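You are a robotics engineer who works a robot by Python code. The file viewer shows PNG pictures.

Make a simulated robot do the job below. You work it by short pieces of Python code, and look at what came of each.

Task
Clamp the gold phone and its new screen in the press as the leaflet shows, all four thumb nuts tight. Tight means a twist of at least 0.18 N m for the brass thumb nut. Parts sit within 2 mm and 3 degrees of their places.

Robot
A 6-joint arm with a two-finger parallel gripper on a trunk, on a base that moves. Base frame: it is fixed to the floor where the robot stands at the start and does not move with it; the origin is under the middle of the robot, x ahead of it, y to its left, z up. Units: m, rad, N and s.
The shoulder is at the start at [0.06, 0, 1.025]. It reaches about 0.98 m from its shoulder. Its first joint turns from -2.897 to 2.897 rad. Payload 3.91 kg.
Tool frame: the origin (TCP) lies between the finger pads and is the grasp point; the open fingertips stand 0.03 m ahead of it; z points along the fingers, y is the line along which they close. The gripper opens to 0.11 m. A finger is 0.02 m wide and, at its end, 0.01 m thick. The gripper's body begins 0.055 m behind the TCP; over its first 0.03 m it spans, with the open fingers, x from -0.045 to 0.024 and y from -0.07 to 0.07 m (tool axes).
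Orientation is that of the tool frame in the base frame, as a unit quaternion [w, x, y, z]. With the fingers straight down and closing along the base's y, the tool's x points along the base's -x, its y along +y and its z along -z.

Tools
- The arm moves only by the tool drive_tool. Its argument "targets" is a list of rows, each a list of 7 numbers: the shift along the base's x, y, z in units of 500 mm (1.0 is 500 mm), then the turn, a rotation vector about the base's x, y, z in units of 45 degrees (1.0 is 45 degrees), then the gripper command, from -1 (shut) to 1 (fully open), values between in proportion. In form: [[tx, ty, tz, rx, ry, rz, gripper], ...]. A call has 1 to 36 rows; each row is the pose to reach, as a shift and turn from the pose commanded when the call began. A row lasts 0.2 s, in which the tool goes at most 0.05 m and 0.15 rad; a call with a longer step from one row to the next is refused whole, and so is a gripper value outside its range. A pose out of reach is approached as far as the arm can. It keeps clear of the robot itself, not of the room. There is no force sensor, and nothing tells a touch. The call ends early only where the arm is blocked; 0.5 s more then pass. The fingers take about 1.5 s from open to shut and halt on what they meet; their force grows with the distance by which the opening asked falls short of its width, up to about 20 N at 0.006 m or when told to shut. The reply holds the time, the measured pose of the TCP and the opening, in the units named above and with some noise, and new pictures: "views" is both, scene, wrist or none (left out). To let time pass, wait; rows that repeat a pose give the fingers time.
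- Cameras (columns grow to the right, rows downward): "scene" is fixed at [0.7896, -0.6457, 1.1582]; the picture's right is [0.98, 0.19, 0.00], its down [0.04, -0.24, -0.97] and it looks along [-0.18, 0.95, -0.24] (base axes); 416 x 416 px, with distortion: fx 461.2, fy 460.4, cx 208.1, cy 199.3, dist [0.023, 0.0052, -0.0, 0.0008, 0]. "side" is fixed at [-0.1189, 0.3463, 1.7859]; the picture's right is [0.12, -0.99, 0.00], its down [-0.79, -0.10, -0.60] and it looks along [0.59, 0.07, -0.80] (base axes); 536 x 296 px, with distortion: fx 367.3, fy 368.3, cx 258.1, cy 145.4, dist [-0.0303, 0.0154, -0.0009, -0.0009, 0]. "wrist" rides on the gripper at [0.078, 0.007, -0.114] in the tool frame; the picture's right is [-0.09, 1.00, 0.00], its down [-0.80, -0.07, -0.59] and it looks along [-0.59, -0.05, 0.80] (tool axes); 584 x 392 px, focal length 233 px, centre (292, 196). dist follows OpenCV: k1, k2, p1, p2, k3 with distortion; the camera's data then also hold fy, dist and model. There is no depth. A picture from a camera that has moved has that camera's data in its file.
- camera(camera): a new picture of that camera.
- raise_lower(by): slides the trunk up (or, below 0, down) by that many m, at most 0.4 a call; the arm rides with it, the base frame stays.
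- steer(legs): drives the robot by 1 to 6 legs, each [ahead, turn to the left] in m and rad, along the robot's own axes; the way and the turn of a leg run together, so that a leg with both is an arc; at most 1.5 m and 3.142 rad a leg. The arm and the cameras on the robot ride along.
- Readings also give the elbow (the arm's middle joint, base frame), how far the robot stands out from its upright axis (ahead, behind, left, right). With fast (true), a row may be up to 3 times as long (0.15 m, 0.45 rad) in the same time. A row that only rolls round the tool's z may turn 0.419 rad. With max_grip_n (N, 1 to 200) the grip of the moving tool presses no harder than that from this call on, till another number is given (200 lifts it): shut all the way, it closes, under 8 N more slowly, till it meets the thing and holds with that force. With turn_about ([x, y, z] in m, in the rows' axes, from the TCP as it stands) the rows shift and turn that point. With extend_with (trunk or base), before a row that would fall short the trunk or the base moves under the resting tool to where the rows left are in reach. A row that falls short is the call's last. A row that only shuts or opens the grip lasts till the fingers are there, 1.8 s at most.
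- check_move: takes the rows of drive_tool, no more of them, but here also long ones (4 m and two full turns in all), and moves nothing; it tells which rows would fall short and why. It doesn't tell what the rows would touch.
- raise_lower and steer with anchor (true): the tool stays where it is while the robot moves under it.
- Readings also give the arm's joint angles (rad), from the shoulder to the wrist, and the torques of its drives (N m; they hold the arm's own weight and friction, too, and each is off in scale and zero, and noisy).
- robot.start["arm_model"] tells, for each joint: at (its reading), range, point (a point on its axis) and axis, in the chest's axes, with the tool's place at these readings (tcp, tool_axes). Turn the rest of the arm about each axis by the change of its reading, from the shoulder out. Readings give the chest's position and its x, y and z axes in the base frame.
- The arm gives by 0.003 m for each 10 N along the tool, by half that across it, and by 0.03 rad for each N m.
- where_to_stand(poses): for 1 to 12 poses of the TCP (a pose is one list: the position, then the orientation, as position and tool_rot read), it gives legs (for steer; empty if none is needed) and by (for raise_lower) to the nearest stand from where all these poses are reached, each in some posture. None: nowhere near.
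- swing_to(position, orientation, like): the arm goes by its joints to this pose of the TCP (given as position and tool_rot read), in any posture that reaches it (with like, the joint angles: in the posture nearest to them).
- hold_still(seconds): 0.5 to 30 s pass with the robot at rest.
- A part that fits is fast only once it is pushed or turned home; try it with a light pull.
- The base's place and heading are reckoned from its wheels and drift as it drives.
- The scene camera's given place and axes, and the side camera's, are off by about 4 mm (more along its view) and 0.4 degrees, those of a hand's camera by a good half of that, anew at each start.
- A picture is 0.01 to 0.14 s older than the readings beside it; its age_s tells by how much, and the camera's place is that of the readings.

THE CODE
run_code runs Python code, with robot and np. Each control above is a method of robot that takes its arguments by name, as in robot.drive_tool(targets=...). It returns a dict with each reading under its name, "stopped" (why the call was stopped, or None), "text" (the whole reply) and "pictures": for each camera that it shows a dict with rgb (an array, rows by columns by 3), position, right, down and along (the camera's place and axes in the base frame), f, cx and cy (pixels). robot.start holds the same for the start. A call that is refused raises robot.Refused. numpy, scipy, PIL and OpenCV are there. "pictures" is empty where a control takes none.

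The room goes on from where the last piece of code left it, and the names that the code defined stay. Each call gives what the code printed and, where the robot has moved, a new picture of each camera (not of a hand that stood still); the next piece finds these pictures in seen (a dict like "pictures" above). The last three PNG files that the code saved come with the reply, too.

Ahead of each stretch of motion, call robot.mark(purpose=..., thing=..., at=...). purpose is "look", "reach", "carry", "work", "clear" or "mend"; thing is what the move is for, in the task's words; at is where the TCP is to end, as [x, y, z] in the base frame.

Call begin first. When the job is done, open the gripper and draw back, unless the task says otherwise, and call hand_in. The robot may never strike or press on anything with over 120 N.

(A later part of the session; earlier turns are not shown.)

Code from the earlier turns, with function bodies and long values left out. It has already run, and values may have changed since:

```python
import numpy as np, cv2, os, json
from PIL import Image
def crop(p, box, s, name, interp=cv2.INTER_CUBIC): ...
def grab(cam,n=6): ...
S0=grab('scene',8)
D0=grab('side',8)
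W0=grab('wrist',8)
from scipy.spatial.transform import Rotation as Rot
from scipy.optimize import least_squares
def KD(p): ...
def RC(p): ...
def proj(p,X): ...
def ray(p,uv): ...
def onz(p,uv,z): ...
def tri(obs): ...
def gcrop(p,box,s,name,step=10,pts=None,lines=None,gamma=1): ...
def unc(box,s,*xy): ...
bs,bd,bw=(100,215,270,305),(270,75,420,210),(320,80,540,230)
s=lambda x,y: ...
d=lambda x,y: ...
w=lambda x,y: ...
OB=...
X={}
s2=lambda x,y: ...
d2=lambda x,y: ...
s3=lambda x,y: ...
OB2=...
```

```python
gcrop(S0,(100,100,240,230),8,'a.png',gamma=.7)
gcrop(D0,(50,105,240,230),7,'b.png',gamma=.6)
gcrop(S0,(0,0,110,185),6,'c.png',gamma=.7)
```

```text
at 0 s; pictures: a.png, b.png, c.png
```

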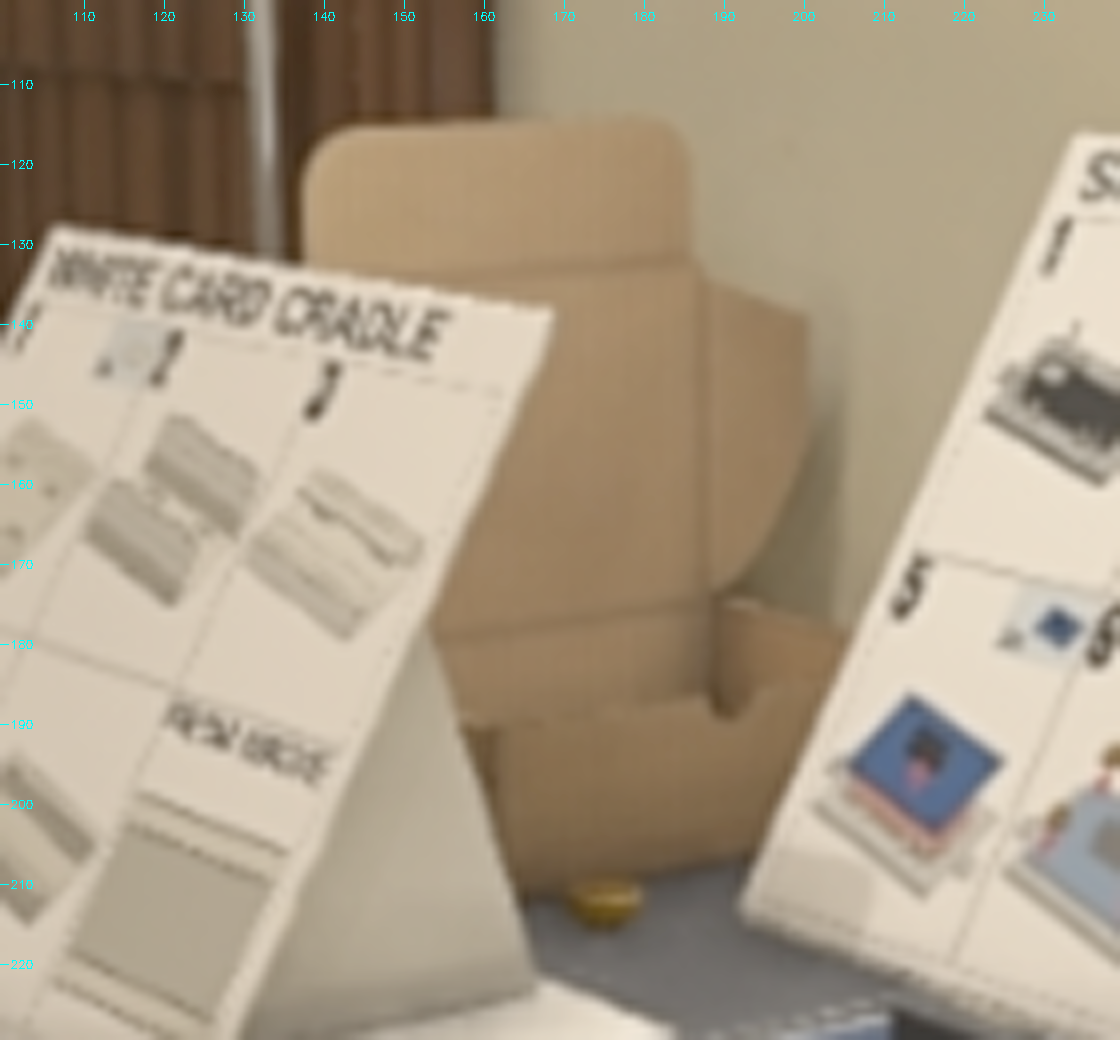

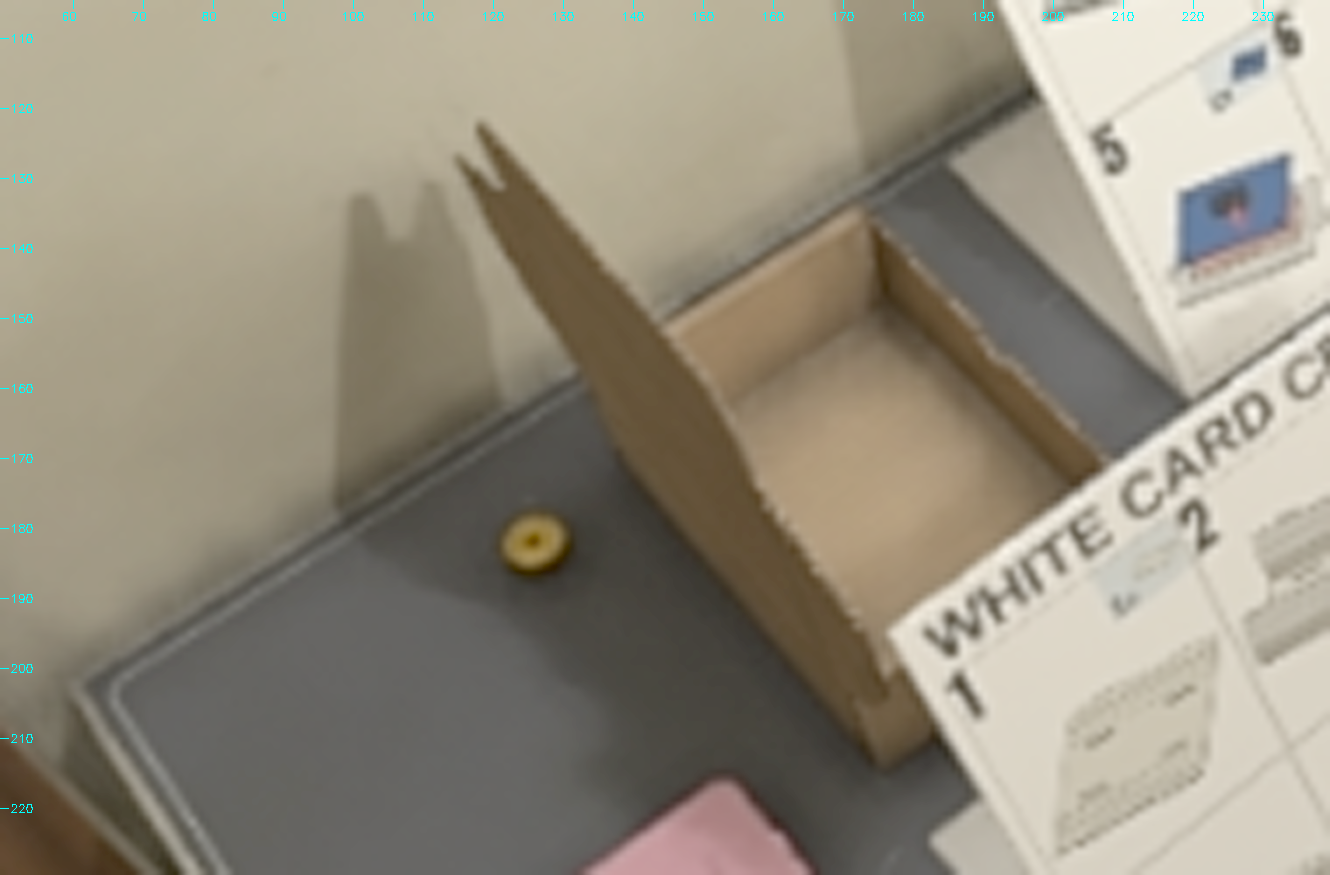

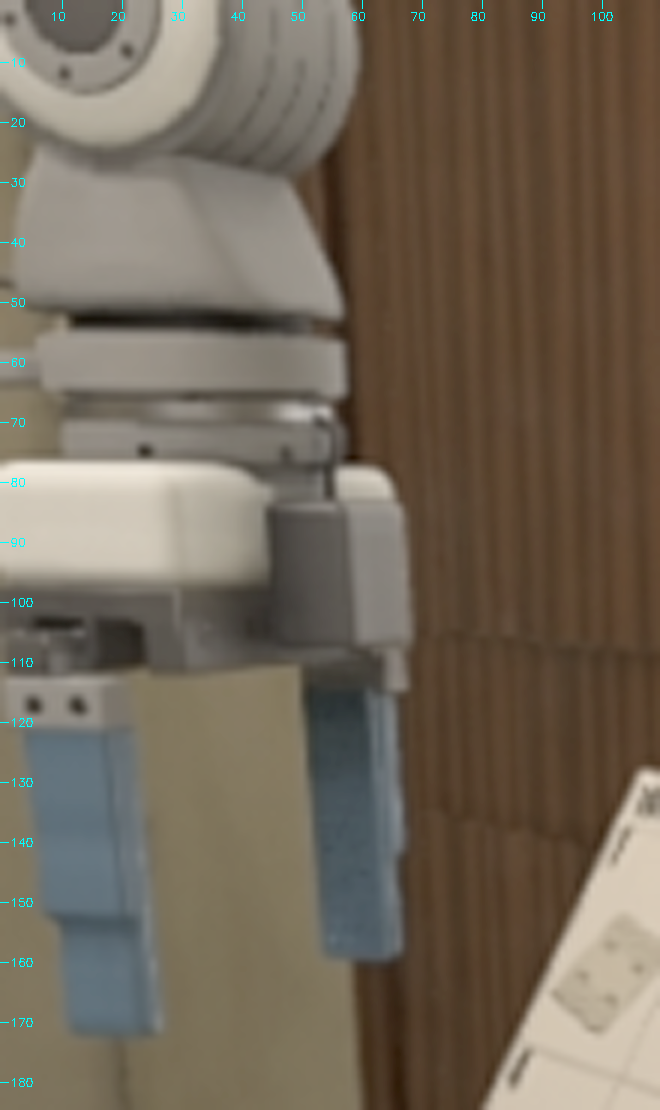

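```python
gcrop(D0,(300,60,536,296),5,'a.png',gamma=.7,step=20)
gcrop(W0,(0,0,584,392),2,'b.png',gamma=.7,step=50)
gcrop(S0,(0,0,416,416),2.5,'c.png',gamma=.7,step=50)
```

```text
at 0 s; pictures: a.png, b.png, c.png
```

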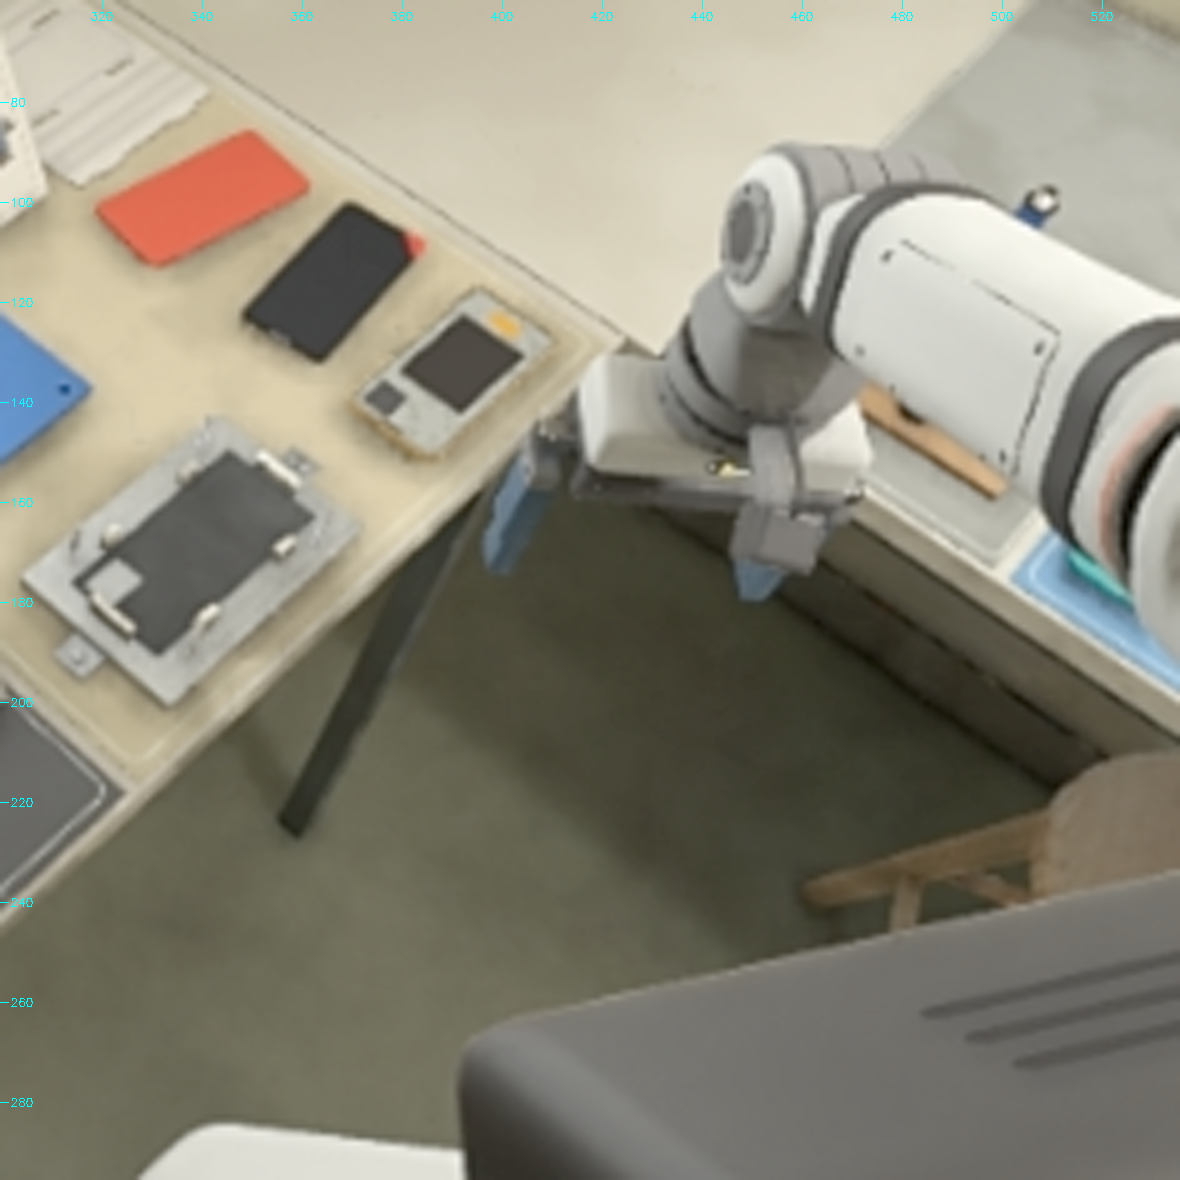

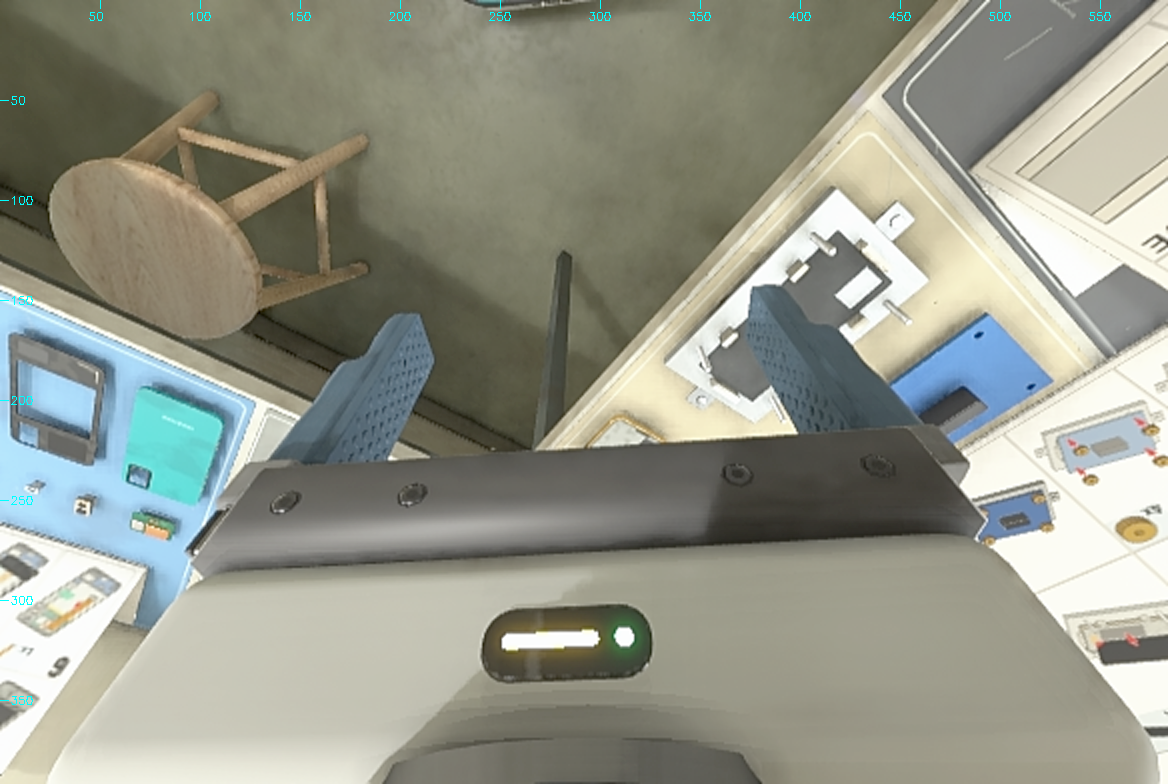

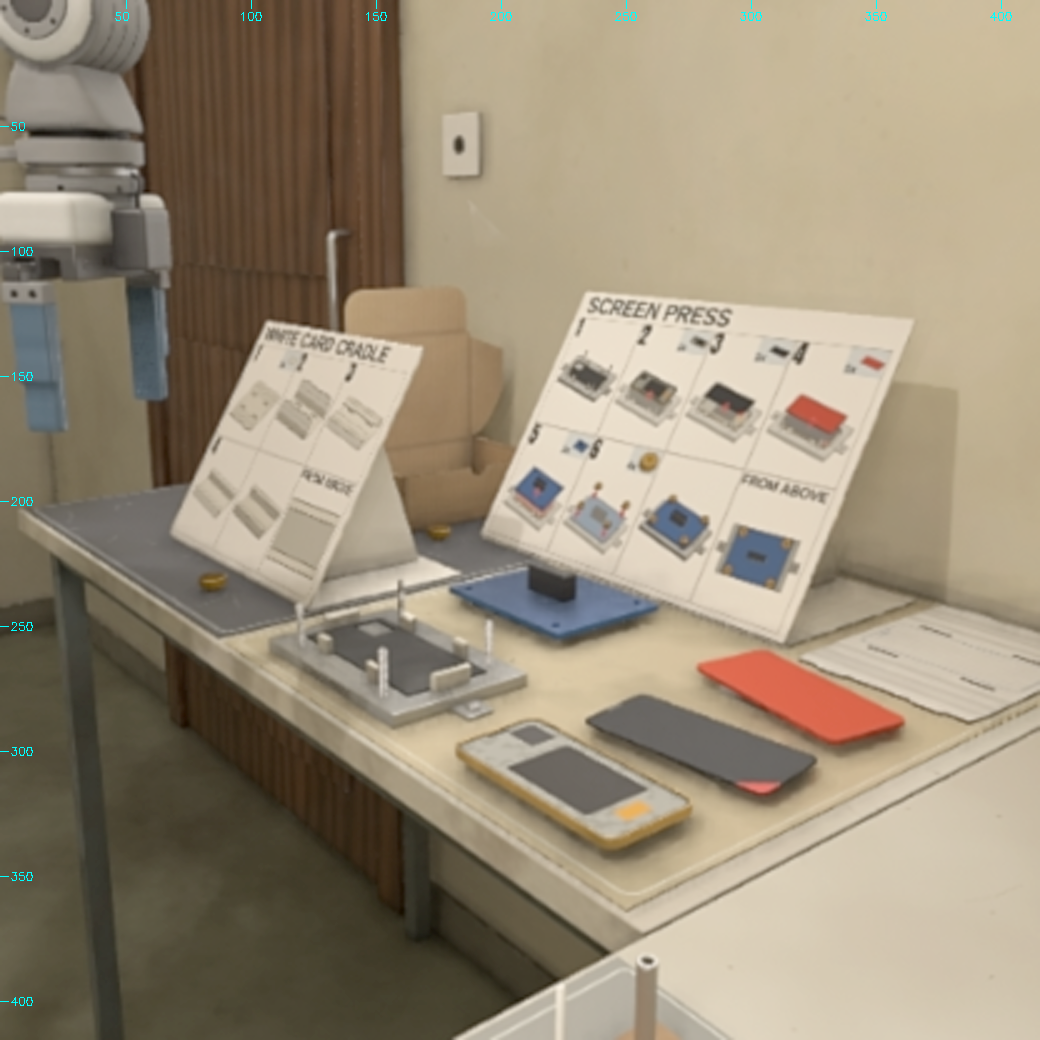

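```python
TH=np.radians(-40.4); U=np.array([np.cos(TH),np.sin(TH),0]); V=np.array([-np.sin(TH),np.cos(TH),0]); Z=np.array([0,0,1.])
RT=np.array([U,V,Z])
uvz=lambda P:np.array(P)@RT.T
xyz=lambda *q:np.array(q if len(q)==3 else q[0],float)@RT
for k in ['cr_bl','cr_br','cr_tl','cr_tr','lf_tl','lf_tr','lf_br','lf_bl','n1']: print(k,uvz(X[k]))
for k,o in {'lidTopFar':[(S0,(184,115.5)),(D0,(118.5,122))],'flapFar':[(S0,(200.3,138.5)),(D0,(118.5,122))],'lidTopFar2':[(S0,(184,115.5)),(D0,(115,126.5))],'foldFar':[(S0,(186.5,132)),(D0,(115,126.5))],
  'hingeFar':[(S0,(188,174)),(D0,(143,151))],'lidTopNear':[(S0,(139,117)),(D0,(153,172))],'boxFrontNear':[(S0,(161.5,190)),(D0,(214,180))]}.items():
    P,r=tri(o); print(k,uvz(P),r)
print('box floor corners',uvz(onz(D0,[(176,214),(137,169),(175,149)],0.81)))
print('box front bottom',uvz(onz(S0,[(166,211.5),(194,206.5)],0.81)))
print('cradle foot',uvz(onz(S0,[(166.5,222.5),(184,228.7),(124,243)],0.811)),uvz(onz(D0,[(182.5,224.5)],0.811)))
print('leaf foot',uvz(onz(D0,[(184,127.5)],0.811)),uvz(onz(S0,[(336,231.5),(366,241)],0.811)))
print('nuts',uvz(onz(D0,[d2(503,545)[1],d2(217,133)[1],d2(1161,427)[1]],0.824)),uvz(onz(S0,[(175.3,210.8)],0.824)),uvz(onz(S0,[(175,215.3)],0.81)))
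print('pink',uvz(onz(D0,[(153,215),(167,233),(121,267),(108,248)],0.818)))
print('table',uvz(onz(D0,[(60,202),(424,127),(300,52),(245,296)],0.808)),uvz(onz(S0,[(7.5,204.5)],0.808)))
print('leg',uvz(onz(D0,[(358,226)],0)),'stool',uvz(onz(W0,[(107,48),(181,70),(182,134)],0)), 'base',onz(W0,[(235,1),(265,5),(295,2)],0.2))
print('other table',uvz(onz(D0,[(470,158),(536,197)],0.808)))
P,r=tri([(S0,(184,58)),(D0,(27.5,74))]); print('socket',uvz(P),r)
AM=robot.start['arm_model']
JI=[0,1,3,4,5,6]
def fk(q,pts=False):
    # chest axes
    R=np.eye(3); t=np.zeros(3); P=[]
    for i in range(7):
        a=np.array(AM['axis'][i]); p=np.array(AM['point'][i])
        P.append(R@p+t)
        if i==2: continue
        Ri=Rot.from_rotvec(a/np.linalg.norm(a)*(q[i]-AM['at'][i])).as_matrix()
        t=R@(p-Ri@p)+t; R=R@Ri
    tcp=R@np.array(AM['tcp'])+t; Rt=R@np.array(AM['tool_axes']).T
    return (tcp,Rt,np.array(P)) if pts else (tcp,Rt)
def ik(p,Rt,q0,chest,head):
    Rc=Rot.from_euler('z',head).as_matrix(); pc=Rc.T@(np.array(p)-chest); Rg=Rc.T@Rt
    def f(x):
        q=np.zeros(7); q[JI]=x; a,b=fk(q)
        return np.r_[a-pc,0.3*Rot.from_matrix(b@Rg.T).as_rotvec()]
    r=least_squares(f,np.array(q0)[JI]); q=np.zeros(7); q[JI]=r.x
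    P=fk(q,True)[2]@Rc.T+chest
    return q,np.linalg.norm(r.fun),P
def Rdown(yaw):
    # yaw = heading of the tool's -x (the way the hand camera looks)
    return Rot.from_euler('z',yaw).as_matrix()@np.diag([-1.,1,-1])
def quat(R):
    q=Rot.from_matrix(R).as_quat(); return [float(q[3]),float(q[0]),float(q[1]),float(q[2])]
def Rq(q): return Rot.from_quat([q[1],q[2],q[3],q[0]]).as_matrix()
poses=[list(xyz(.534,.669,.845))+quat(Rdown(TH)),list(xyz(-.219,.89,.845))+quat(Rdown(TH+np.pi/2)),list(xyz(.022,.449,.845))+quat(Rdown(TH+np.pi/2)),list(xyz(.294,.476,.86))+quat(Rdown(TH))]
print(robot.where_to_stand(poses=[[float(a) for a in p] for p in poses])['text'])
```

```text
cr_bl [-0.1737  0.4879  0.8181]
cr_br [0.1362 0.4864 0.8163]
cr_tl [-0.1725  0.6189  1.0414]
cr_tr [0.1353 0.6164 1.0398]
lf_tl [0.0428 0.9043 1.0745]
lf_tr [0.4594 0.9017 1.0725]
lf_br [0.4581 0.7529 0.8153]
lf_bl [0.0402 0.7567 0.8163]
n1 [0.0218 0.4493 0.8242]
lidTopFar [-0.1657  0.8793  1.0672] [array([ 0.3, -0.2]), array([0.1, 0.4])]
flapFar [-0.1541  0.94    0.9964] [array([ 1.6, -1.5]), array([0.5, 2.5])]
lidTopFar2 [-0.1764  0.8825  1.0631] [array([-0.9,  0.9]), array([-0.3, -1.5])]
foldFar [-0.1759  0.9046  1.0202] [array([ 2.5, -2.3]), array([0.8, 4. ])]
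hingeFar [-0.1381  0.883   0.8922] [array([ 3. , -2.5]), array([0.9, 4.1])]
lidTopNear [-0.1755  0.7104  1.0606] [array([-3.6,  2.7]), array([-1.1, -5.4])]
boxFrontNear [-0.0281  0.6914  0.8741] [array([-2.3,  1.5]), array([-0.7, -2.5])]
box floor corners [[-0.1662  0.7026  0.81  ]
 [-0.1672  0.9155  0.81  ]
 [-0.0328  0.8987  0.81  ]]
box front bottom [[-0.0385  0.7191  0.81  ]
 [-0.033   0.8146  0.81  ]]
cradle foot [[0.0554 0.6578 0.811 ]
 [0.1273 0.6619 0.811 ]
 [0.129  0.4931 0.811 ]] [[-0.1716  0.6623  0.811 ]]
leaf foot [[0.0426 0.9527 0.811 ]] [[0.3778 0.9376 0.811 ]
 [0.4637 0.9319 0.811 ]]
nuts [[-0.236   0.6108  0.824 ]
 [-0.2194  0.8881  0.824 ]
 [ 0.0224  0.4506  0.824 ]] [[0.014  0.7148 0.824 ]] [[0.01   0.7164 0.81  ]]
pink [[-0.2184  0.7407  0.818 ]
 [-0.2198  0.6673  0.818 ]
 [-0.3647  0.6697  0.818 ]
 [-0.3643  0.7399  0.818 ]]
table [[-0.401   0.9714  0.808 ]
 [ 0.6586  0.3933  0.808 ]
 [ 0.6307  0.9609  0.808 ]
 [-0.1691  0.3947  0.808 ]] [[-0.4106  0.3961  0.808 ]]
leg [[ 0.6185  0.4289 -0.    ]] stool [[ 0.7647 -0.3765  0.    ]
 [ 0.6637 -0.0894  0.    ]
 [ 0.953   0.0184  0.    ]] base [[ 0.2506 -0.1648  0.2   ]
 [ 0.2691 -0.0702  0.2   ]
 [ 0.2702  0.0273  0.2   ]]
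other table [[0.6557 0.2178 0.808 ]
 [0.6711 0.0069 0.808 ]]
socket [-0.2795  0.9638  1.2459] [array([ 0., -0.]), array([0. , 0.1])]
legs: [[0.0, 0.785], [0.2121, 0.0], [0.0, -0.785]]
by: -0.2
at 0 s; pictures: scene, wrist, side
```

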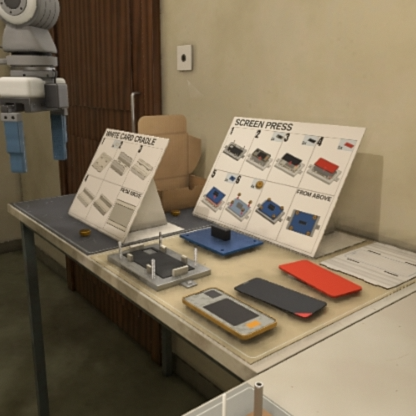

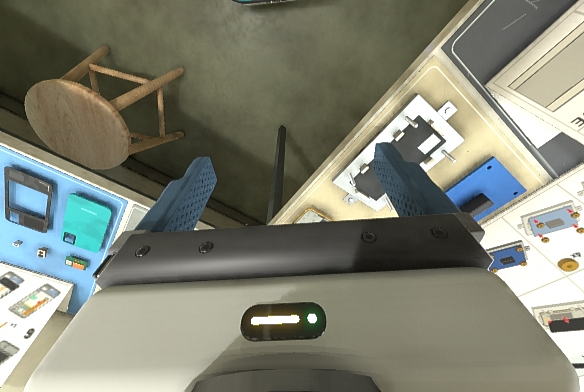

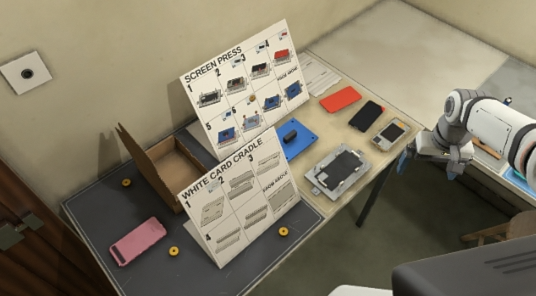

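```python
r=robot.camera(camera='wrist'); print(r.keys())
for i in range(4):
    p=robot.camera(camera='wrist')['pictures']['wrist']; print(p['position'],p['along'],p['right'])
q0=np.array(AM['at'])
def stand(xy,h,z=1.0245): return np.array([xy[0],xy[1],z]),h
c1,h1=stand((0.118,0.018),0.3)
for nm,P,yaw in [('phone',(.533,.45,.848),TH),('screen',(.542,.556,.846),TH+.1),('pad',(.534,.669,.846),TH-.17),('plate',(.266,.663,.857),TH),('press',(.294,.476,.855),TH),('n4',(.012,.716,.845),TH),('n1',(.022,.45,.845),TH+1.57)]:
    q,e,PP=ik(xyz(*P),Rdown(yaw),q0,c1,h1); print(nm,q,round(e,4),'elbow',uvz(PP[3]))
c2,h2=stand(xyz(-.24,.12,0)[:2],TH+np.radians(75))
for nm,P,yaw in [('n3',(-.2194,.888,.845),TH),('n2',(-.236,.611,.845),TH),('n4',(.012,.716,.845),TH),('n1',(.022,.45,.845),TH+1.57),('C',(.355,.523,.88),TH),('A',(.233,.429,.88),TH)]:
    q,e,PP=ik(xyz(*P),Rdown(yaw),q0,c2,h2); print(nm,q,round(e,4),'elbow',uvz(PP[3]))
print(robot.check_move(targets=[[-0.2,0.6,0,0,0,1,1],[-0.68,1.0,0,0,0,2,1]])['text'])
print(robot.check_move(targets=[[0.6,0,-0.4,0,0,0,1],[0.8,0,-0.4,0,0,0,1],[0.84,0,-0.4,0,0,0,1],[0.88,0,-0.4,0,0,0,1]])['text'])
```

```text
dict_keys(['stopped', 'text', 'taken', 'pictures'])
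[0.3254 0.0136 1.1762] [ 0.5921 -0.0536 -0.8041] [ 0.0889  0.996  -0.0009]
[0.3254 0.0136 1.1762] [ 0.5921 -0.0536 -0.8041] [ 0.0889  0.996  -0.0009]
[0.3254 0.0136 1.1762] [ 0.5921 -0.0536 -0.8041] [ 0.0889  0.996  -0.0009]
[0.3254 0.0136 1.1762] [ 0.5921 -0.0536 -0.8041] [ 0.0889  0.996  -0.0009]
phone [0.3735 0.6379 0.     1.8493 0.     0.6543 0.6315] 0.0 elbow [0.3271 0.2993 1.3235]
screen [0.2392 0.7795 0.     1.5656 0.     0.7965 0.6659] 0.0 elbow [0.3324 0.3543 1.2827]
pad [0.1103 0.9552 0.     1.2039 0.     0.9825 1.0647] 0.0 elbow [0.3283 0.4125 1.2249]
plate [-0.276   0.6593  0.      1.7714  0.      0.7107  1.281 ] 0.0 elbow [0.1889 0.4042 1.3177]
press [-0.0644  0.3993  0.      2.3018  0.      0.4404  1.0695] 0.0 elbow [0.2018 0.3077 1.3785]
n4 [-0.7351  0.7511  0.      1.6276  0.      0.7629  1.7401] 0.0 elbow [0.0597 0.4371 1.2913]
n1 [-0.8441  0.3401  0.      2.4806  0.      0.3208  0.2791] 0.0 elbow [0.0639 0.3034 1.3892]
n3 [-0.2547  1.0507  0.      1.01    0.      1.0808  1.5636] 0.0 elbow [-0.2218  0.5438  1.1907]
n2 [-0.2884  0.499   0.      2.1487  0.      0.4938  1.5973] 0.0 elbow [-0.2304  0.4024  1.3578]
n4 [0.1523 0.7592 0.     1.6109 0.     0.7715 1.1566] 0.0 elbow [-0.1027  0.455   1.2889]
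n1 [ 0.4743  0.4029  0.      2.3488  0.      0.3898 -0.7353] 0.0 elbow [-0.0958  0.3199  1.3778]
C [0.7719 0.9036 0.     1.2064 0.     1.0315 0.537 ] 0.0 elbow [0.0656 0.3506 1.2425]
A [0.8071 0.5783 0.     1.8462 0.     0.717  0.5018] 0.0 elbow [-0.0051  0.2983  1.339 ]
every row is in reach
would fall short: row 4 (row 4: the arm is stretched; short by 0.009 m and 0.0 rad; no clear posture reaches the last pose from here; it does with the base 0.1 m ahead and 0.0 to the left; it does with the tool turned by [0.367, -0.367, 0.0] rad about the base axes; with extend_with the robot looks for a place from which the rows are in reach)
at 0 s; pictures: scene, wrist, side
```

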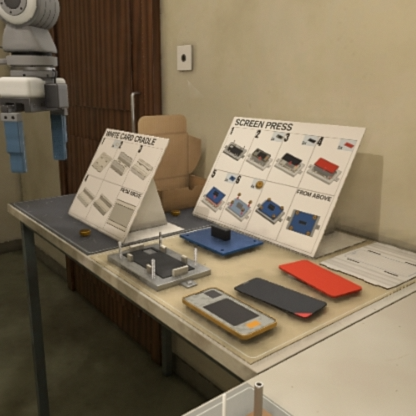

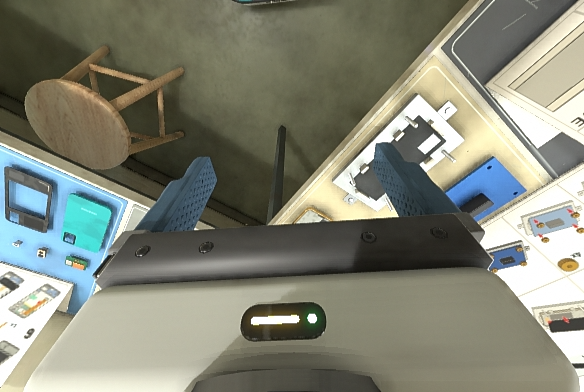

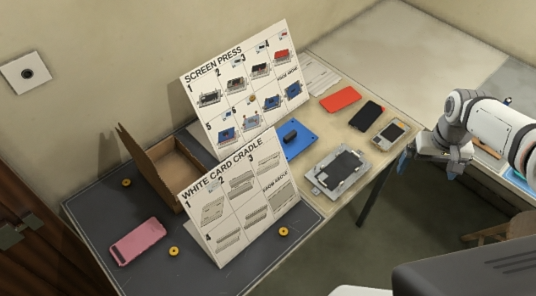

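```python
LOG=[]; PICS={'S0':S0,'D0':D0,'W0':W0}
def show(r):
    print('t',r['clock'],'pos',r['position'],'uvz',uvz(r['position']),'open',r['opening'],'stopped',r['stopped'])
    R=Rq(r['tool_rot']); print('  yaw(table)',round(np.degrees(np.arctan2(-R[1,0],-R[0,0])-TH),2),'z-axis(uv)',uvz(R[:,2])[:2],'q',r['joint angles'],'tau',r['joint torques'])
robot.mark(purpose='reach',thing='gold phone',at=[0.50,0.143,1.061])
r=robot.steer(legs=[[0.12,0.3]]); LOG.append(r); print(r['text']); show(r)
W1=PICS['W1']=grab('wrist'); S1=PICS['S1']=grab('scene'); D1=PICS['D1']=grab('side')
print({k:v for k,v in W1.items() if k!='rgb'})
gcrop(W1,(150,20,450,240),4.5,'a.png')
```

```text
clock: 1.6
position: [0.5047, 0.1357, 1.0606]
tool_rot: [-0.001, -0.15, 0.989, 0.0]
opening: 0.1102
joint angles: [-0.021, -0.079, 0.0, 2.197, 0.0, 1.023, 0.021]
joint torques: [0.55, -11.81, 0.12, -10.64, 0.11, 0.0, 0.0]
elbow: [0.1887, 0.0303, 1.4275]
trunk travel left (down, up): [-0.45, 0.16]
robot x, y, heading: [0.1253, 0.0127, 0.305]
stands out: [0.447, 0.26, 0.267, 0.263]
chest position: [0.1229, 0.0087, 1.0252]
chest axes: [[0.9554, 0.2952, -0.0005], [-0.2952, 0.9554, 0.0001], [0.0005, 0.0, 1.0]]
t 1.6 pos [0.5047, 0.1357, 1.0606] uvz [0.2964 0.4304 1.0606] open 0.1102 stopped None
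  yaw(table) 57.65 z-axis(uv) [-0.0013 -0.0015] q [-0.021, -0.079, 0.0, 2.197, 0.0, 1.023, 0.021] tau [0.55, -11.81, 0.12, -10.64, 0.11, 0.0, 0.0]
{'position': array([0.4299, 0.1203, 1.1757]), 'right': array([-0.2109,  0.9775, -0.0007]), 'down': array([0.7865, 0.1701, 0.5937]), 'along': array([ 0.5804,  0.1247, -0.8047]), 'f': 233.1, 'cx': 292.0, 'cy': 196.0, 'age_s': 0.14}
at 2 s; pictures: scene, wrist, side, a.png
```

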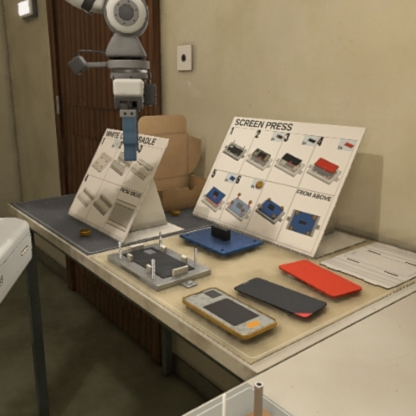

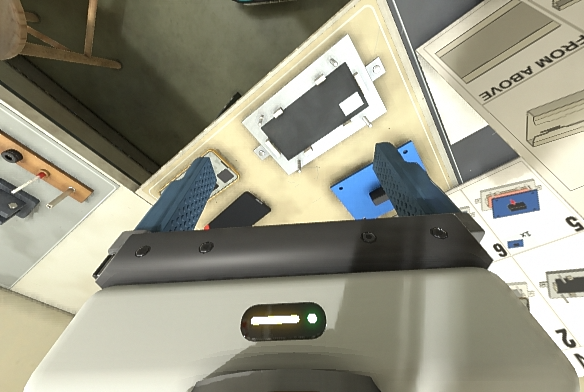

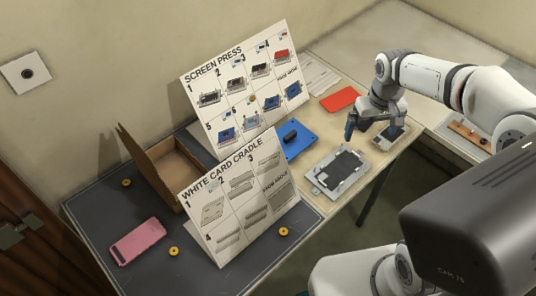

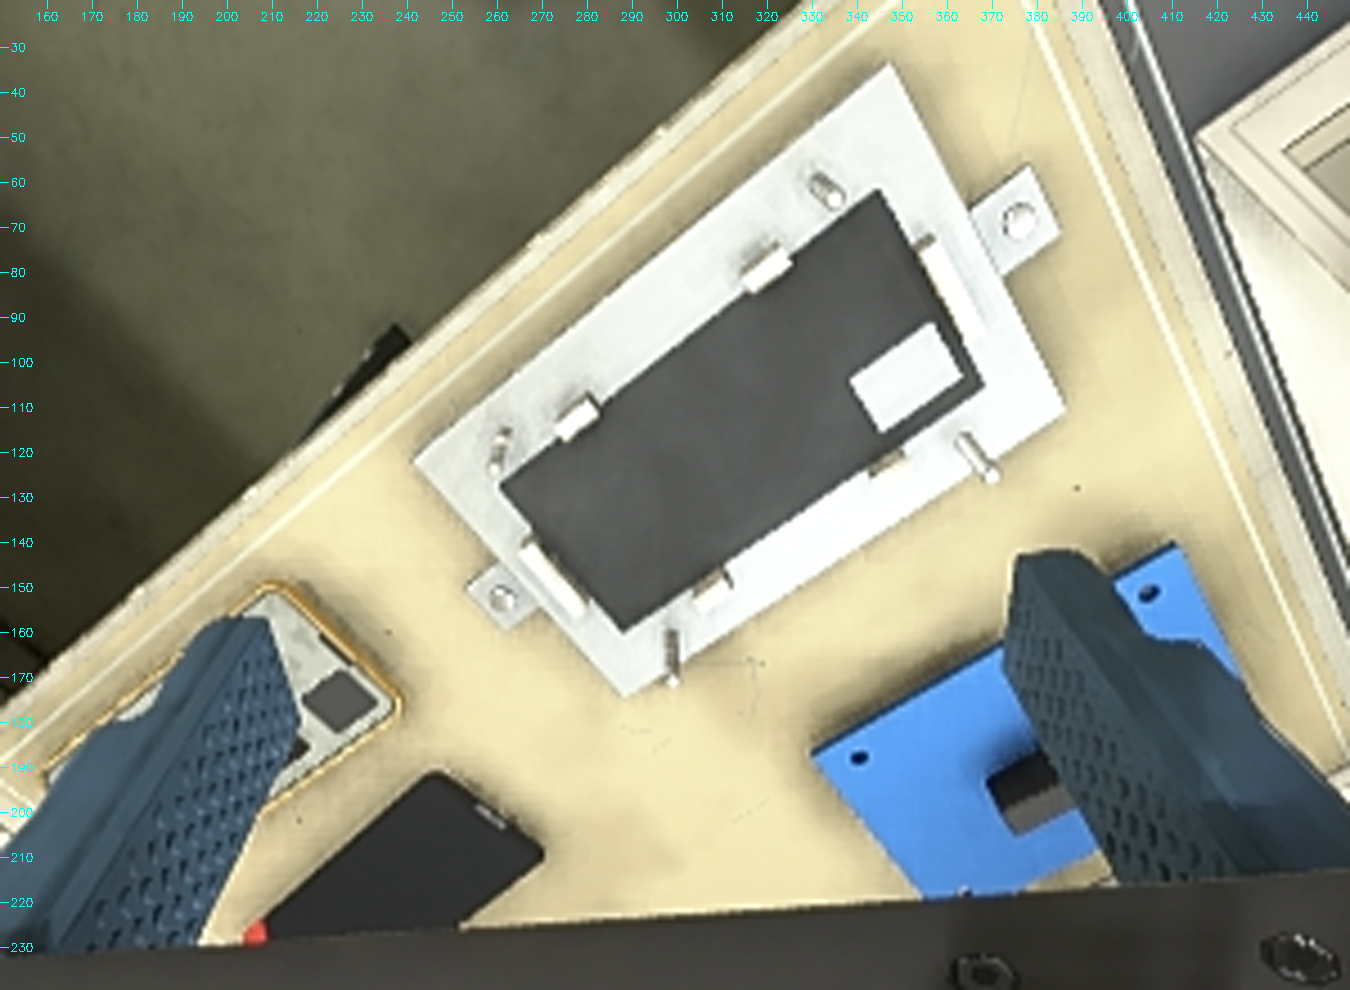

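```python
def tool_from_cam(p):
    # tool pose from the hand camera's reported pose
    Rc=RC(p).T; Rt=Rc@R_tc.T; return np.array(p['position'])-Rt@t_tc, Rt
Rt0=Rdown(0); p0=np.array(AM['tcp'])+np.array([0,0,1.0245])
R_tc=Rt0.T@RC(W0).T; t_tc=Rt0.T@(np.array(W0['position'])-p0); print(t_tc,R_tc)
p1,R1=tool_from_cam(W1); print(p1,np.degrees(np.arctan2(-R1[1,0],-R1[0,0])),R1[:,2])
def toolpts(p,R,L): return np.array(L)@R.T+p
grid=[]
for x in (-0.045,0,0.05,0.1):
    grid.append(proj(S1,toolpts(p1,R1,[(x,0,0.03),(x,0,-0.25)])))
for z in (0.03,0,-0.055,-0.1,-0.15,-0.205):
    grid.append(proj(S1,toolpts(p1,R1,[(-0.06,0,z),(0.12,0,z)])))
gcrop(S1,(50,0,180,170),7,'a.png',lines=grid,gamma=.8)
gcrop(D1,(290,30,536,296),4,'b.png',gamma=.8,step=20)
for a in (0.0,0.3,-0.3):
    dd=np.array([np.cos(a),np.sin(a)])*0.47/0.5
    print(a,robot.check_move(targets=[[float(dd[0]),float(dd[1]),-0.4,0,0,0,1]])['text'][:90])
```

```text
[ 0.0761  0.0064 -0.1153] [[-0.0889 -0.801  -0.5921]
 [ 0.996  -0.0709 -0.0536]
 [ 0.0009 -0.5945  0.8041]]
[0.5043 0.1368 1.0603] 17.275287625510273 [-0.001  0.    -1.   ]
0.0 would fall short: row 1 (row 1: the arm is stretched; short by 0.034 m and 0.0 rad; no cle
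0.3 would fall short: row 1 (row 1: the arm is stretched; short by 0.045 m and 0.0 rad; no cle
-0.3 every row is in reach
at 2 s; pictures: scene, wrist, side, a.png, b.png
```

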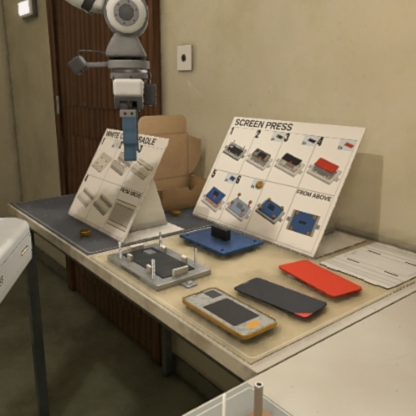

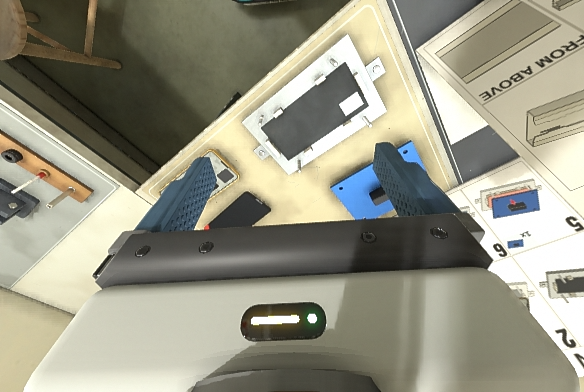

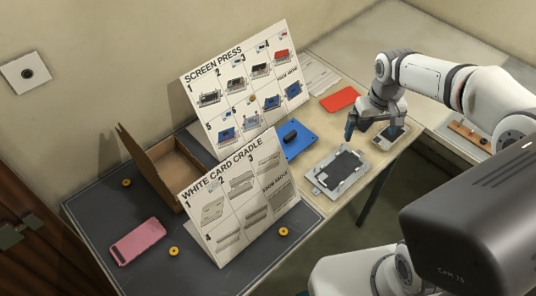

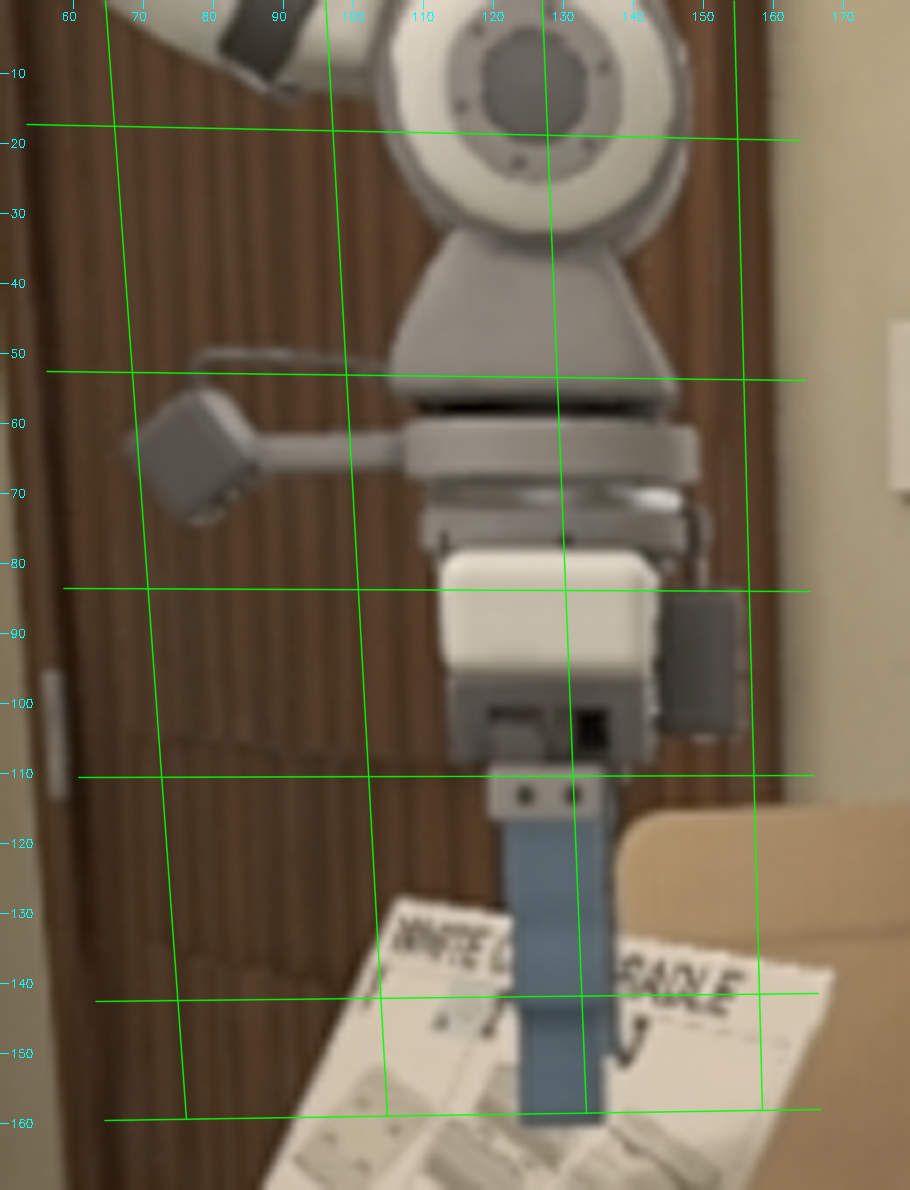

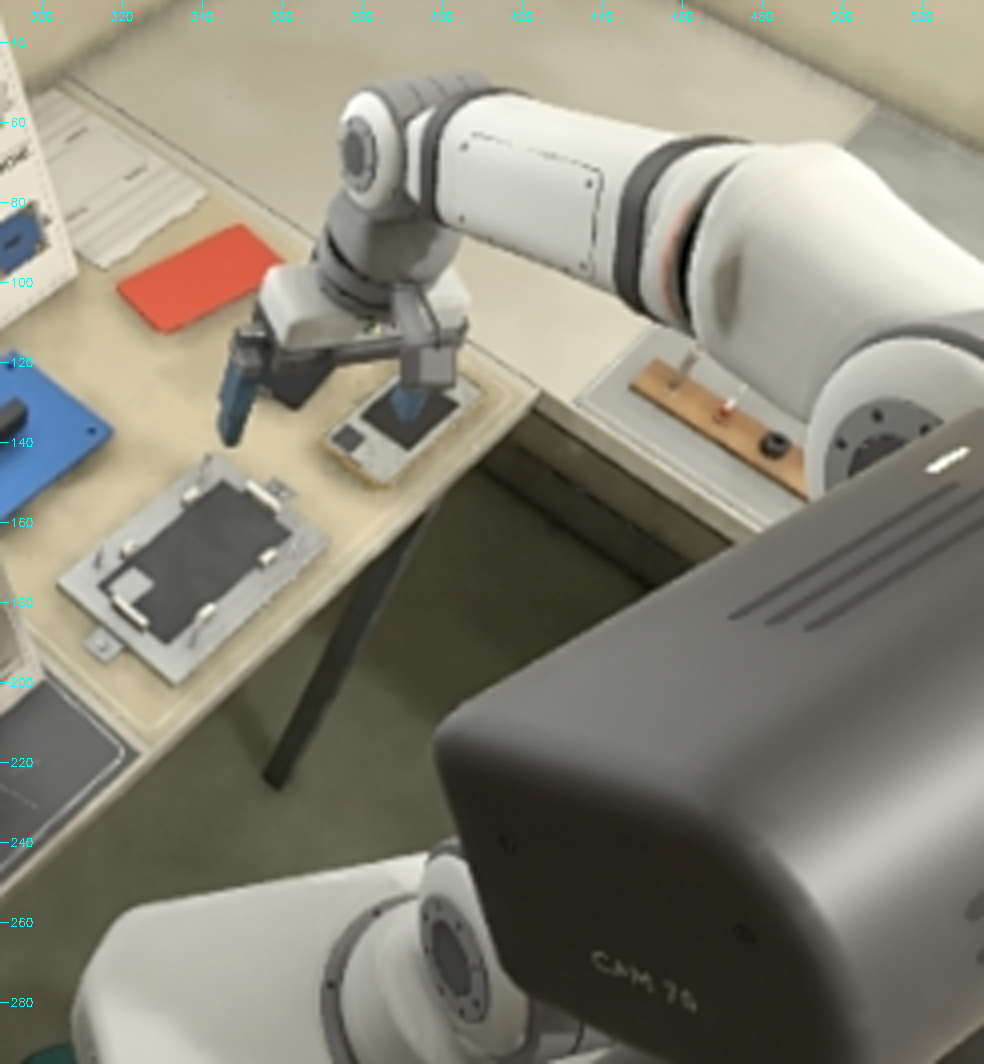

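```python
from scipy.ndimage import map_coordinates, gaussian_filter1d
def chan(p,mode):
    im=p['rgb'].astype(float)
    if mode=='g': return im.mean(2)
    if mode=='rb': return im[...,0]-im[...,2]
    if mode=='rg': return im[...,0]-im[...,1]
    if mode=='b': return im[...,2]
    if mode=='r': return im[...,0]
    if mode=='G': return im[...,1]
def edgepts(p,a,b,mode='g',sign=0,w=2.5,t0=0.0,t1=1.0,step=1.0,minm=4):
    # sub-pixel edge points near segment a-b; normal = left of a->b in picture (dy,-dx)
    I=chan(p,mode); a=np.array(a,float); b=np.array(b,float); L=np.linalg.norm(b-a); t=(b-a)/L; n=np.array([t[1],-t[0]])
    out=[]; ss=np.arange(-w-1,w+1.01,0.1)
    for l in np.arange(t0*L,t1*L,step):
        c=a+t*l; P=c+ss[:,None]*n
        if P.min()<1 or P[:,0].max()>I.shape[1]-2 or P[:,1].max()>I.shape[0]-2: continue
        v=np.mean([map_coordinates(I,[P[:,1]+k*t[1],P[:,0]+k*t[0]],order=1) for k in (-.7,0,.7)],0)
        g=gaussian_filter1d(v,5,order=1,mode='nearest')*10
        gg=np.abs(g) if sign==0 else g*sign
        i=10+np.argmax(gg[10:-10])
        if gg[i]<minm or i in(10,len(gg)-11): continue
        out.append(c+ss[i]*n)
    out=np.array(out).reshape(-1,2)
    if len(out)>=5:
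        keep=np.ones(len(out),bool); l=(out-a)@t; e=(out-a)@n
        for it in range(4):
            k=np.polyfit(l[keep],e[keep],1); res=e-np.polyval(k,l); sg=max(1.48*np.median(np.abs(res[keep])),0.08); keep=np.abs(res)<2.5*sg
        out=out[keep]
    return out
def rect_xy(c,ang,L,W):
    e=np.array([np.cos(ang),np.sin(ang)]); f=np.array([-e[1],e[0]])
    return np.array([c-e*L/2-f*W/2,c+e*L/2-f*W/2,c+e*L/2+f*W/2,c-e*L/2+f*W/2])
w1=lambda *a:unc((150,20),4.5,*a)
for nm,pts,z in [('base',w1(890,62,413,462,627,698,1066,408),0.8205),('mat',w1(880,188,499,486,624,634,985,384),0.822)]:
    P=uvz(onz(W1,pts,z)); print(nm,P,P.mean(0))
print('earlier',uvz(np.array([X[k] for k in ['mA','mB','mC','mD']])),uvz(np.array([X[k] for k in 'ABCD'])))
print('stud tops',uvz(onz(W1,w1(833,200,494,471,673,681,992,475),0.857)))
print('stud feet',uvz(onz(W1,w1(820,182,505,433,672,634,965,440),0.8205)))
print('guides',uvz(onz(W1,w1(742,280,776,254,790,268,753,295,554,428,588,404,598,413,563,441),0.835)))
print('recess',uvz(onz(W1,w1(933,323,849,380,882,432,962,376),0.821)))
print('phone sq',uvz(onz(W1,w1(338,702),0.8245)),uvz(X['camsq']))
```

```text
base [[0.2003 0.4196 0.8205]
 [0.3851 0.4193 0.8205]
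 [0.3847 0.5377 0.8205]
 [0.2007 0.5377 0.8205]] [0.2927 0.4786 0.8205]
mat [[0.2179 0.4444 0.822 ]
 [0.3669 0.443  0.822 ]
 [0.3678 0.5141 0.822 ]
 [0.2186 0.5138 0.822 ]] [0.2928 0.4788 0.822 ]
earlier [[0.2189 0.4409 0.8229]
 [0.3695 0.4413 0.8218]
 [0.3693 0.5117 0.822 ]
 [0.2189 0.5111 0.8227]] [[0.2012 0.4167 0.8209]
 [0.3864 0.416  0.8201]
 [0.3867 0.5363 0.8192]
 [0.2016 0.5381 0.8169]]
stud tops [[0.2324 0.4319 0.857 ]
 [0.3533 0.4314 0.857 ]
 [0.3537 0.5248 0.857 ]
 [0.2322 0.5256 0.857 ]]
stud feet [[0.2311 0.4326 0.8205]
 [0.3536 0.431  0.8205]
 [0.3538 0.5257 0.8205]
 [0.2321 0.5269 0.8205]]
guides [[0.2635 0.4376 0.835 ]
 [0.2517 0.4379 0.835 ]
 [0.2504 0.4435 0.835 ]
 [0.2632 0.443  0.835 ]
 [0.3358 0.4369 0.835 ]
 [0.3224 0.4377 0.835 ]
 [0.3216 0.4418 0.835 ]
 [0.3362 0.4419 0.835 ]]
recess [[0.2231 0.4873 0.821 ]
 [0.2531 0.4862 0.821 ]
 [0.2529 0.5074 0.821 ]
 [0.2233 0.5074 0.821 ]]
phone sq [[0.474  0.4686 0.8245]] [0.4775 0.4676 0.8244]
at 2 s; pictures: none, as the robot has not moved
```

```python
CMD={'p':p1.copy(),'yaw':np.arctan2(-R1[1,0],-R1[0,0])-TH,'tilt':np.zeros(3),'o':0.11}
def RR(yaw,tilt): return Rot.from_rotvec(tilt).as_matrix()@Rdown(yaw+TH)
def st(): return np.r_[uvz(CMD['p']),CMD['yaw'],uvz(CMD['tilt']),CMD['o']]
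def wp(prev,u=None,v=None,z=None,yaw=None,tilt=None,o=None,du=0,dv=0,dz=0):
    s=prev.copy()
    for i,a in enumerate((u,v,z)):
        if a is not None: s[i]=a
    s[:3]+=(du,dv,dz)
    if yaw is not None: s[3]=np.radians(yaw)
    if tilt is not None: s[4:7]=np.radians([tilt[0],tilt[1],0])
    if o is not None: s[7]=o
    return s
def plan(wps,vmax=0.044,wmax=0.135,rad=0.04,ramp=2.0,ramp_end=2.5):
    S=[st()]
    for w_ in wps: S.append(wp(S[-1],**w_))
    cost=lambda a,b:max(np.linalg.norm((b-a)[:3])/vmax,np.linalg.norm((b-a)[3:7])/wmax,1e-6)
    D=[S[0]]
    for i in range(1,len(S)-1):
        a,b,c=S[i-1],S[i],S[i+1]
        f1=min(.5,rad/max(np.linalg.norm((b-a)[:3]),1e-6)); f2=min(.5,rad/max(np.linalg.norm((c-b)[:3]),1e-6))
        A=b+(a-b)*f1; C=b+(c-b)*f2
        for t in np.linspace(0,1,12): D.append((1-t)**2*A+2*t*(1-t)*b+t*t*C)
    D.append(S[-1]); D=np.array(D)
    L=np.r_[0,np.cumsum([cost(D[i],D[i+1]) for i in range(len(D)-1)])]
    n=max(2,int(np.ceil(L[-1]+(ramp+ramp_end)/2)))
    tt=np.linspace(0,n,n*20+1); vv=np.minimum(1,np.minimum(tt/ramp,(n-tt)/ramp_end)); ss=np.r_[0,np.cumsum((vv[1:]+vv[:-1])/2)]; ss=ss/ss[-1]*L[-1]
    return [np.array([np.interp(x,L,D[:,k]) for k in range(8)]) for x in ss[20::20]]
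def torows(states):
    R0=RR(CMD['yaw'],CMD['tilt']); rows=[]; prev=np.zeros(3)
    for s_ in states:
        rv=Rot.from_matrix(RR(s_[3],xyz(s_[4:7]))@R0.T).as_rotvec(); a=np.linalg.norm(rv)
        if a>1e-9:
            c=[rv/a*(a+k*2*np.pi) for k in(-1,0,1)]; rv=min(c,key=lambda x:np.linalg.norm(x-prev))
        prev=rv
        rows.append([float(x) for x in np.r_[(xyz(s_[:3])-CMD['p'])/0.5,rv/(np.pi/4),np.clip(s_[7]/0.055-1,-1,1)]])
    return rows
def run(states,quiet=False,**kw):
    states=list(states)
    while states:
        part,states=states[:36],states[36:]
        r=robot.drive_tool(targets=torows(part),**kw); LOG.append(r); s_=part[-1]
        if r['stopped']:
            print('STOPPED',r['text']); R=Rq(r['tool_rot'])
            y=np.arctan2(-R[1,0],-R[0,0])-TH; y+=2*np.pi*np.round((s_[3]-y)/(2*np.pi))
            CMD.update(p=np.array(r['position']),yaw=y,o=s_[7]); raise RuntimeError('stopped')
        CMD.update(p=xyz(s_[:3]),yaw=s_[3],tilt=xyz(s_[4:7]),o=s_[7])
    if not quiet: show(r); print('  cmd',st()[:3],round(np.degrees(CMD['yaw']),2))
    return r
def mark(purpose,thing,u,v,z): robot.mark(purpose=purpose,thing=thing,at=[float(round(a,4)) for a in xyz(u,v,z)])
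def look(name,n=5,all=True):
    W=PICS['W'+name]=grab('wrist',n); W['open']=LOG[-1]['opening']
    if all: PICS['S'+name]=grab('scene',n); PICS['D'+name]=grab('side',n)
    p,R=tool_from_cam(W); print('cam-tool uvz',uvz(p),'yaw',round(np.degrees(np.arctan2(-R[1,0],-R[0,0])-TH),2),'zaxis',uvz(R[:,2])[:2],'err mm',(uvz(p)-st()[:3])*1000)
    return W
mark('reach','gold phone',.531,.452,.89)
P=plan([dict(u=.50,v=.449,z=.95,yaw=8,o=.095),dict(u=.531,v=.452,z=.89,yaw=0,o=.09)])
print(len(P),robot.check_move(targets=torows(P))['text'])
run(P); W2=look('2')
gcrop(W2,(170,10,420,240),5,'a.png')
```

```text
11 every row is in reach
t 4.5 pos [0.698, -0.0008, 0.8903] uvz [0.5321 0.4518 0.8903] open 0.0898 stopped None
  yaw(table) 0.01 z-axis(uv) [-0.0038 -0.0014] q [0.354, 0.557, 0.0, 1.848, 0.002, 0.742, 0.651] tau [0.22, -29.17, 0.12, -8.46, 0.04, -0.02, 0.03]
  cmd [0.531 0.452 0.89 ] 0.0
cam-tool uvz [0.5298 0.4526 0.8895] yaw -0.08 zaxis [-0.0043 -0.0009] err mm [-1.202   0.5678 -0.5237]
at 5 s; pictures: scene, wrist, side, a.png
```

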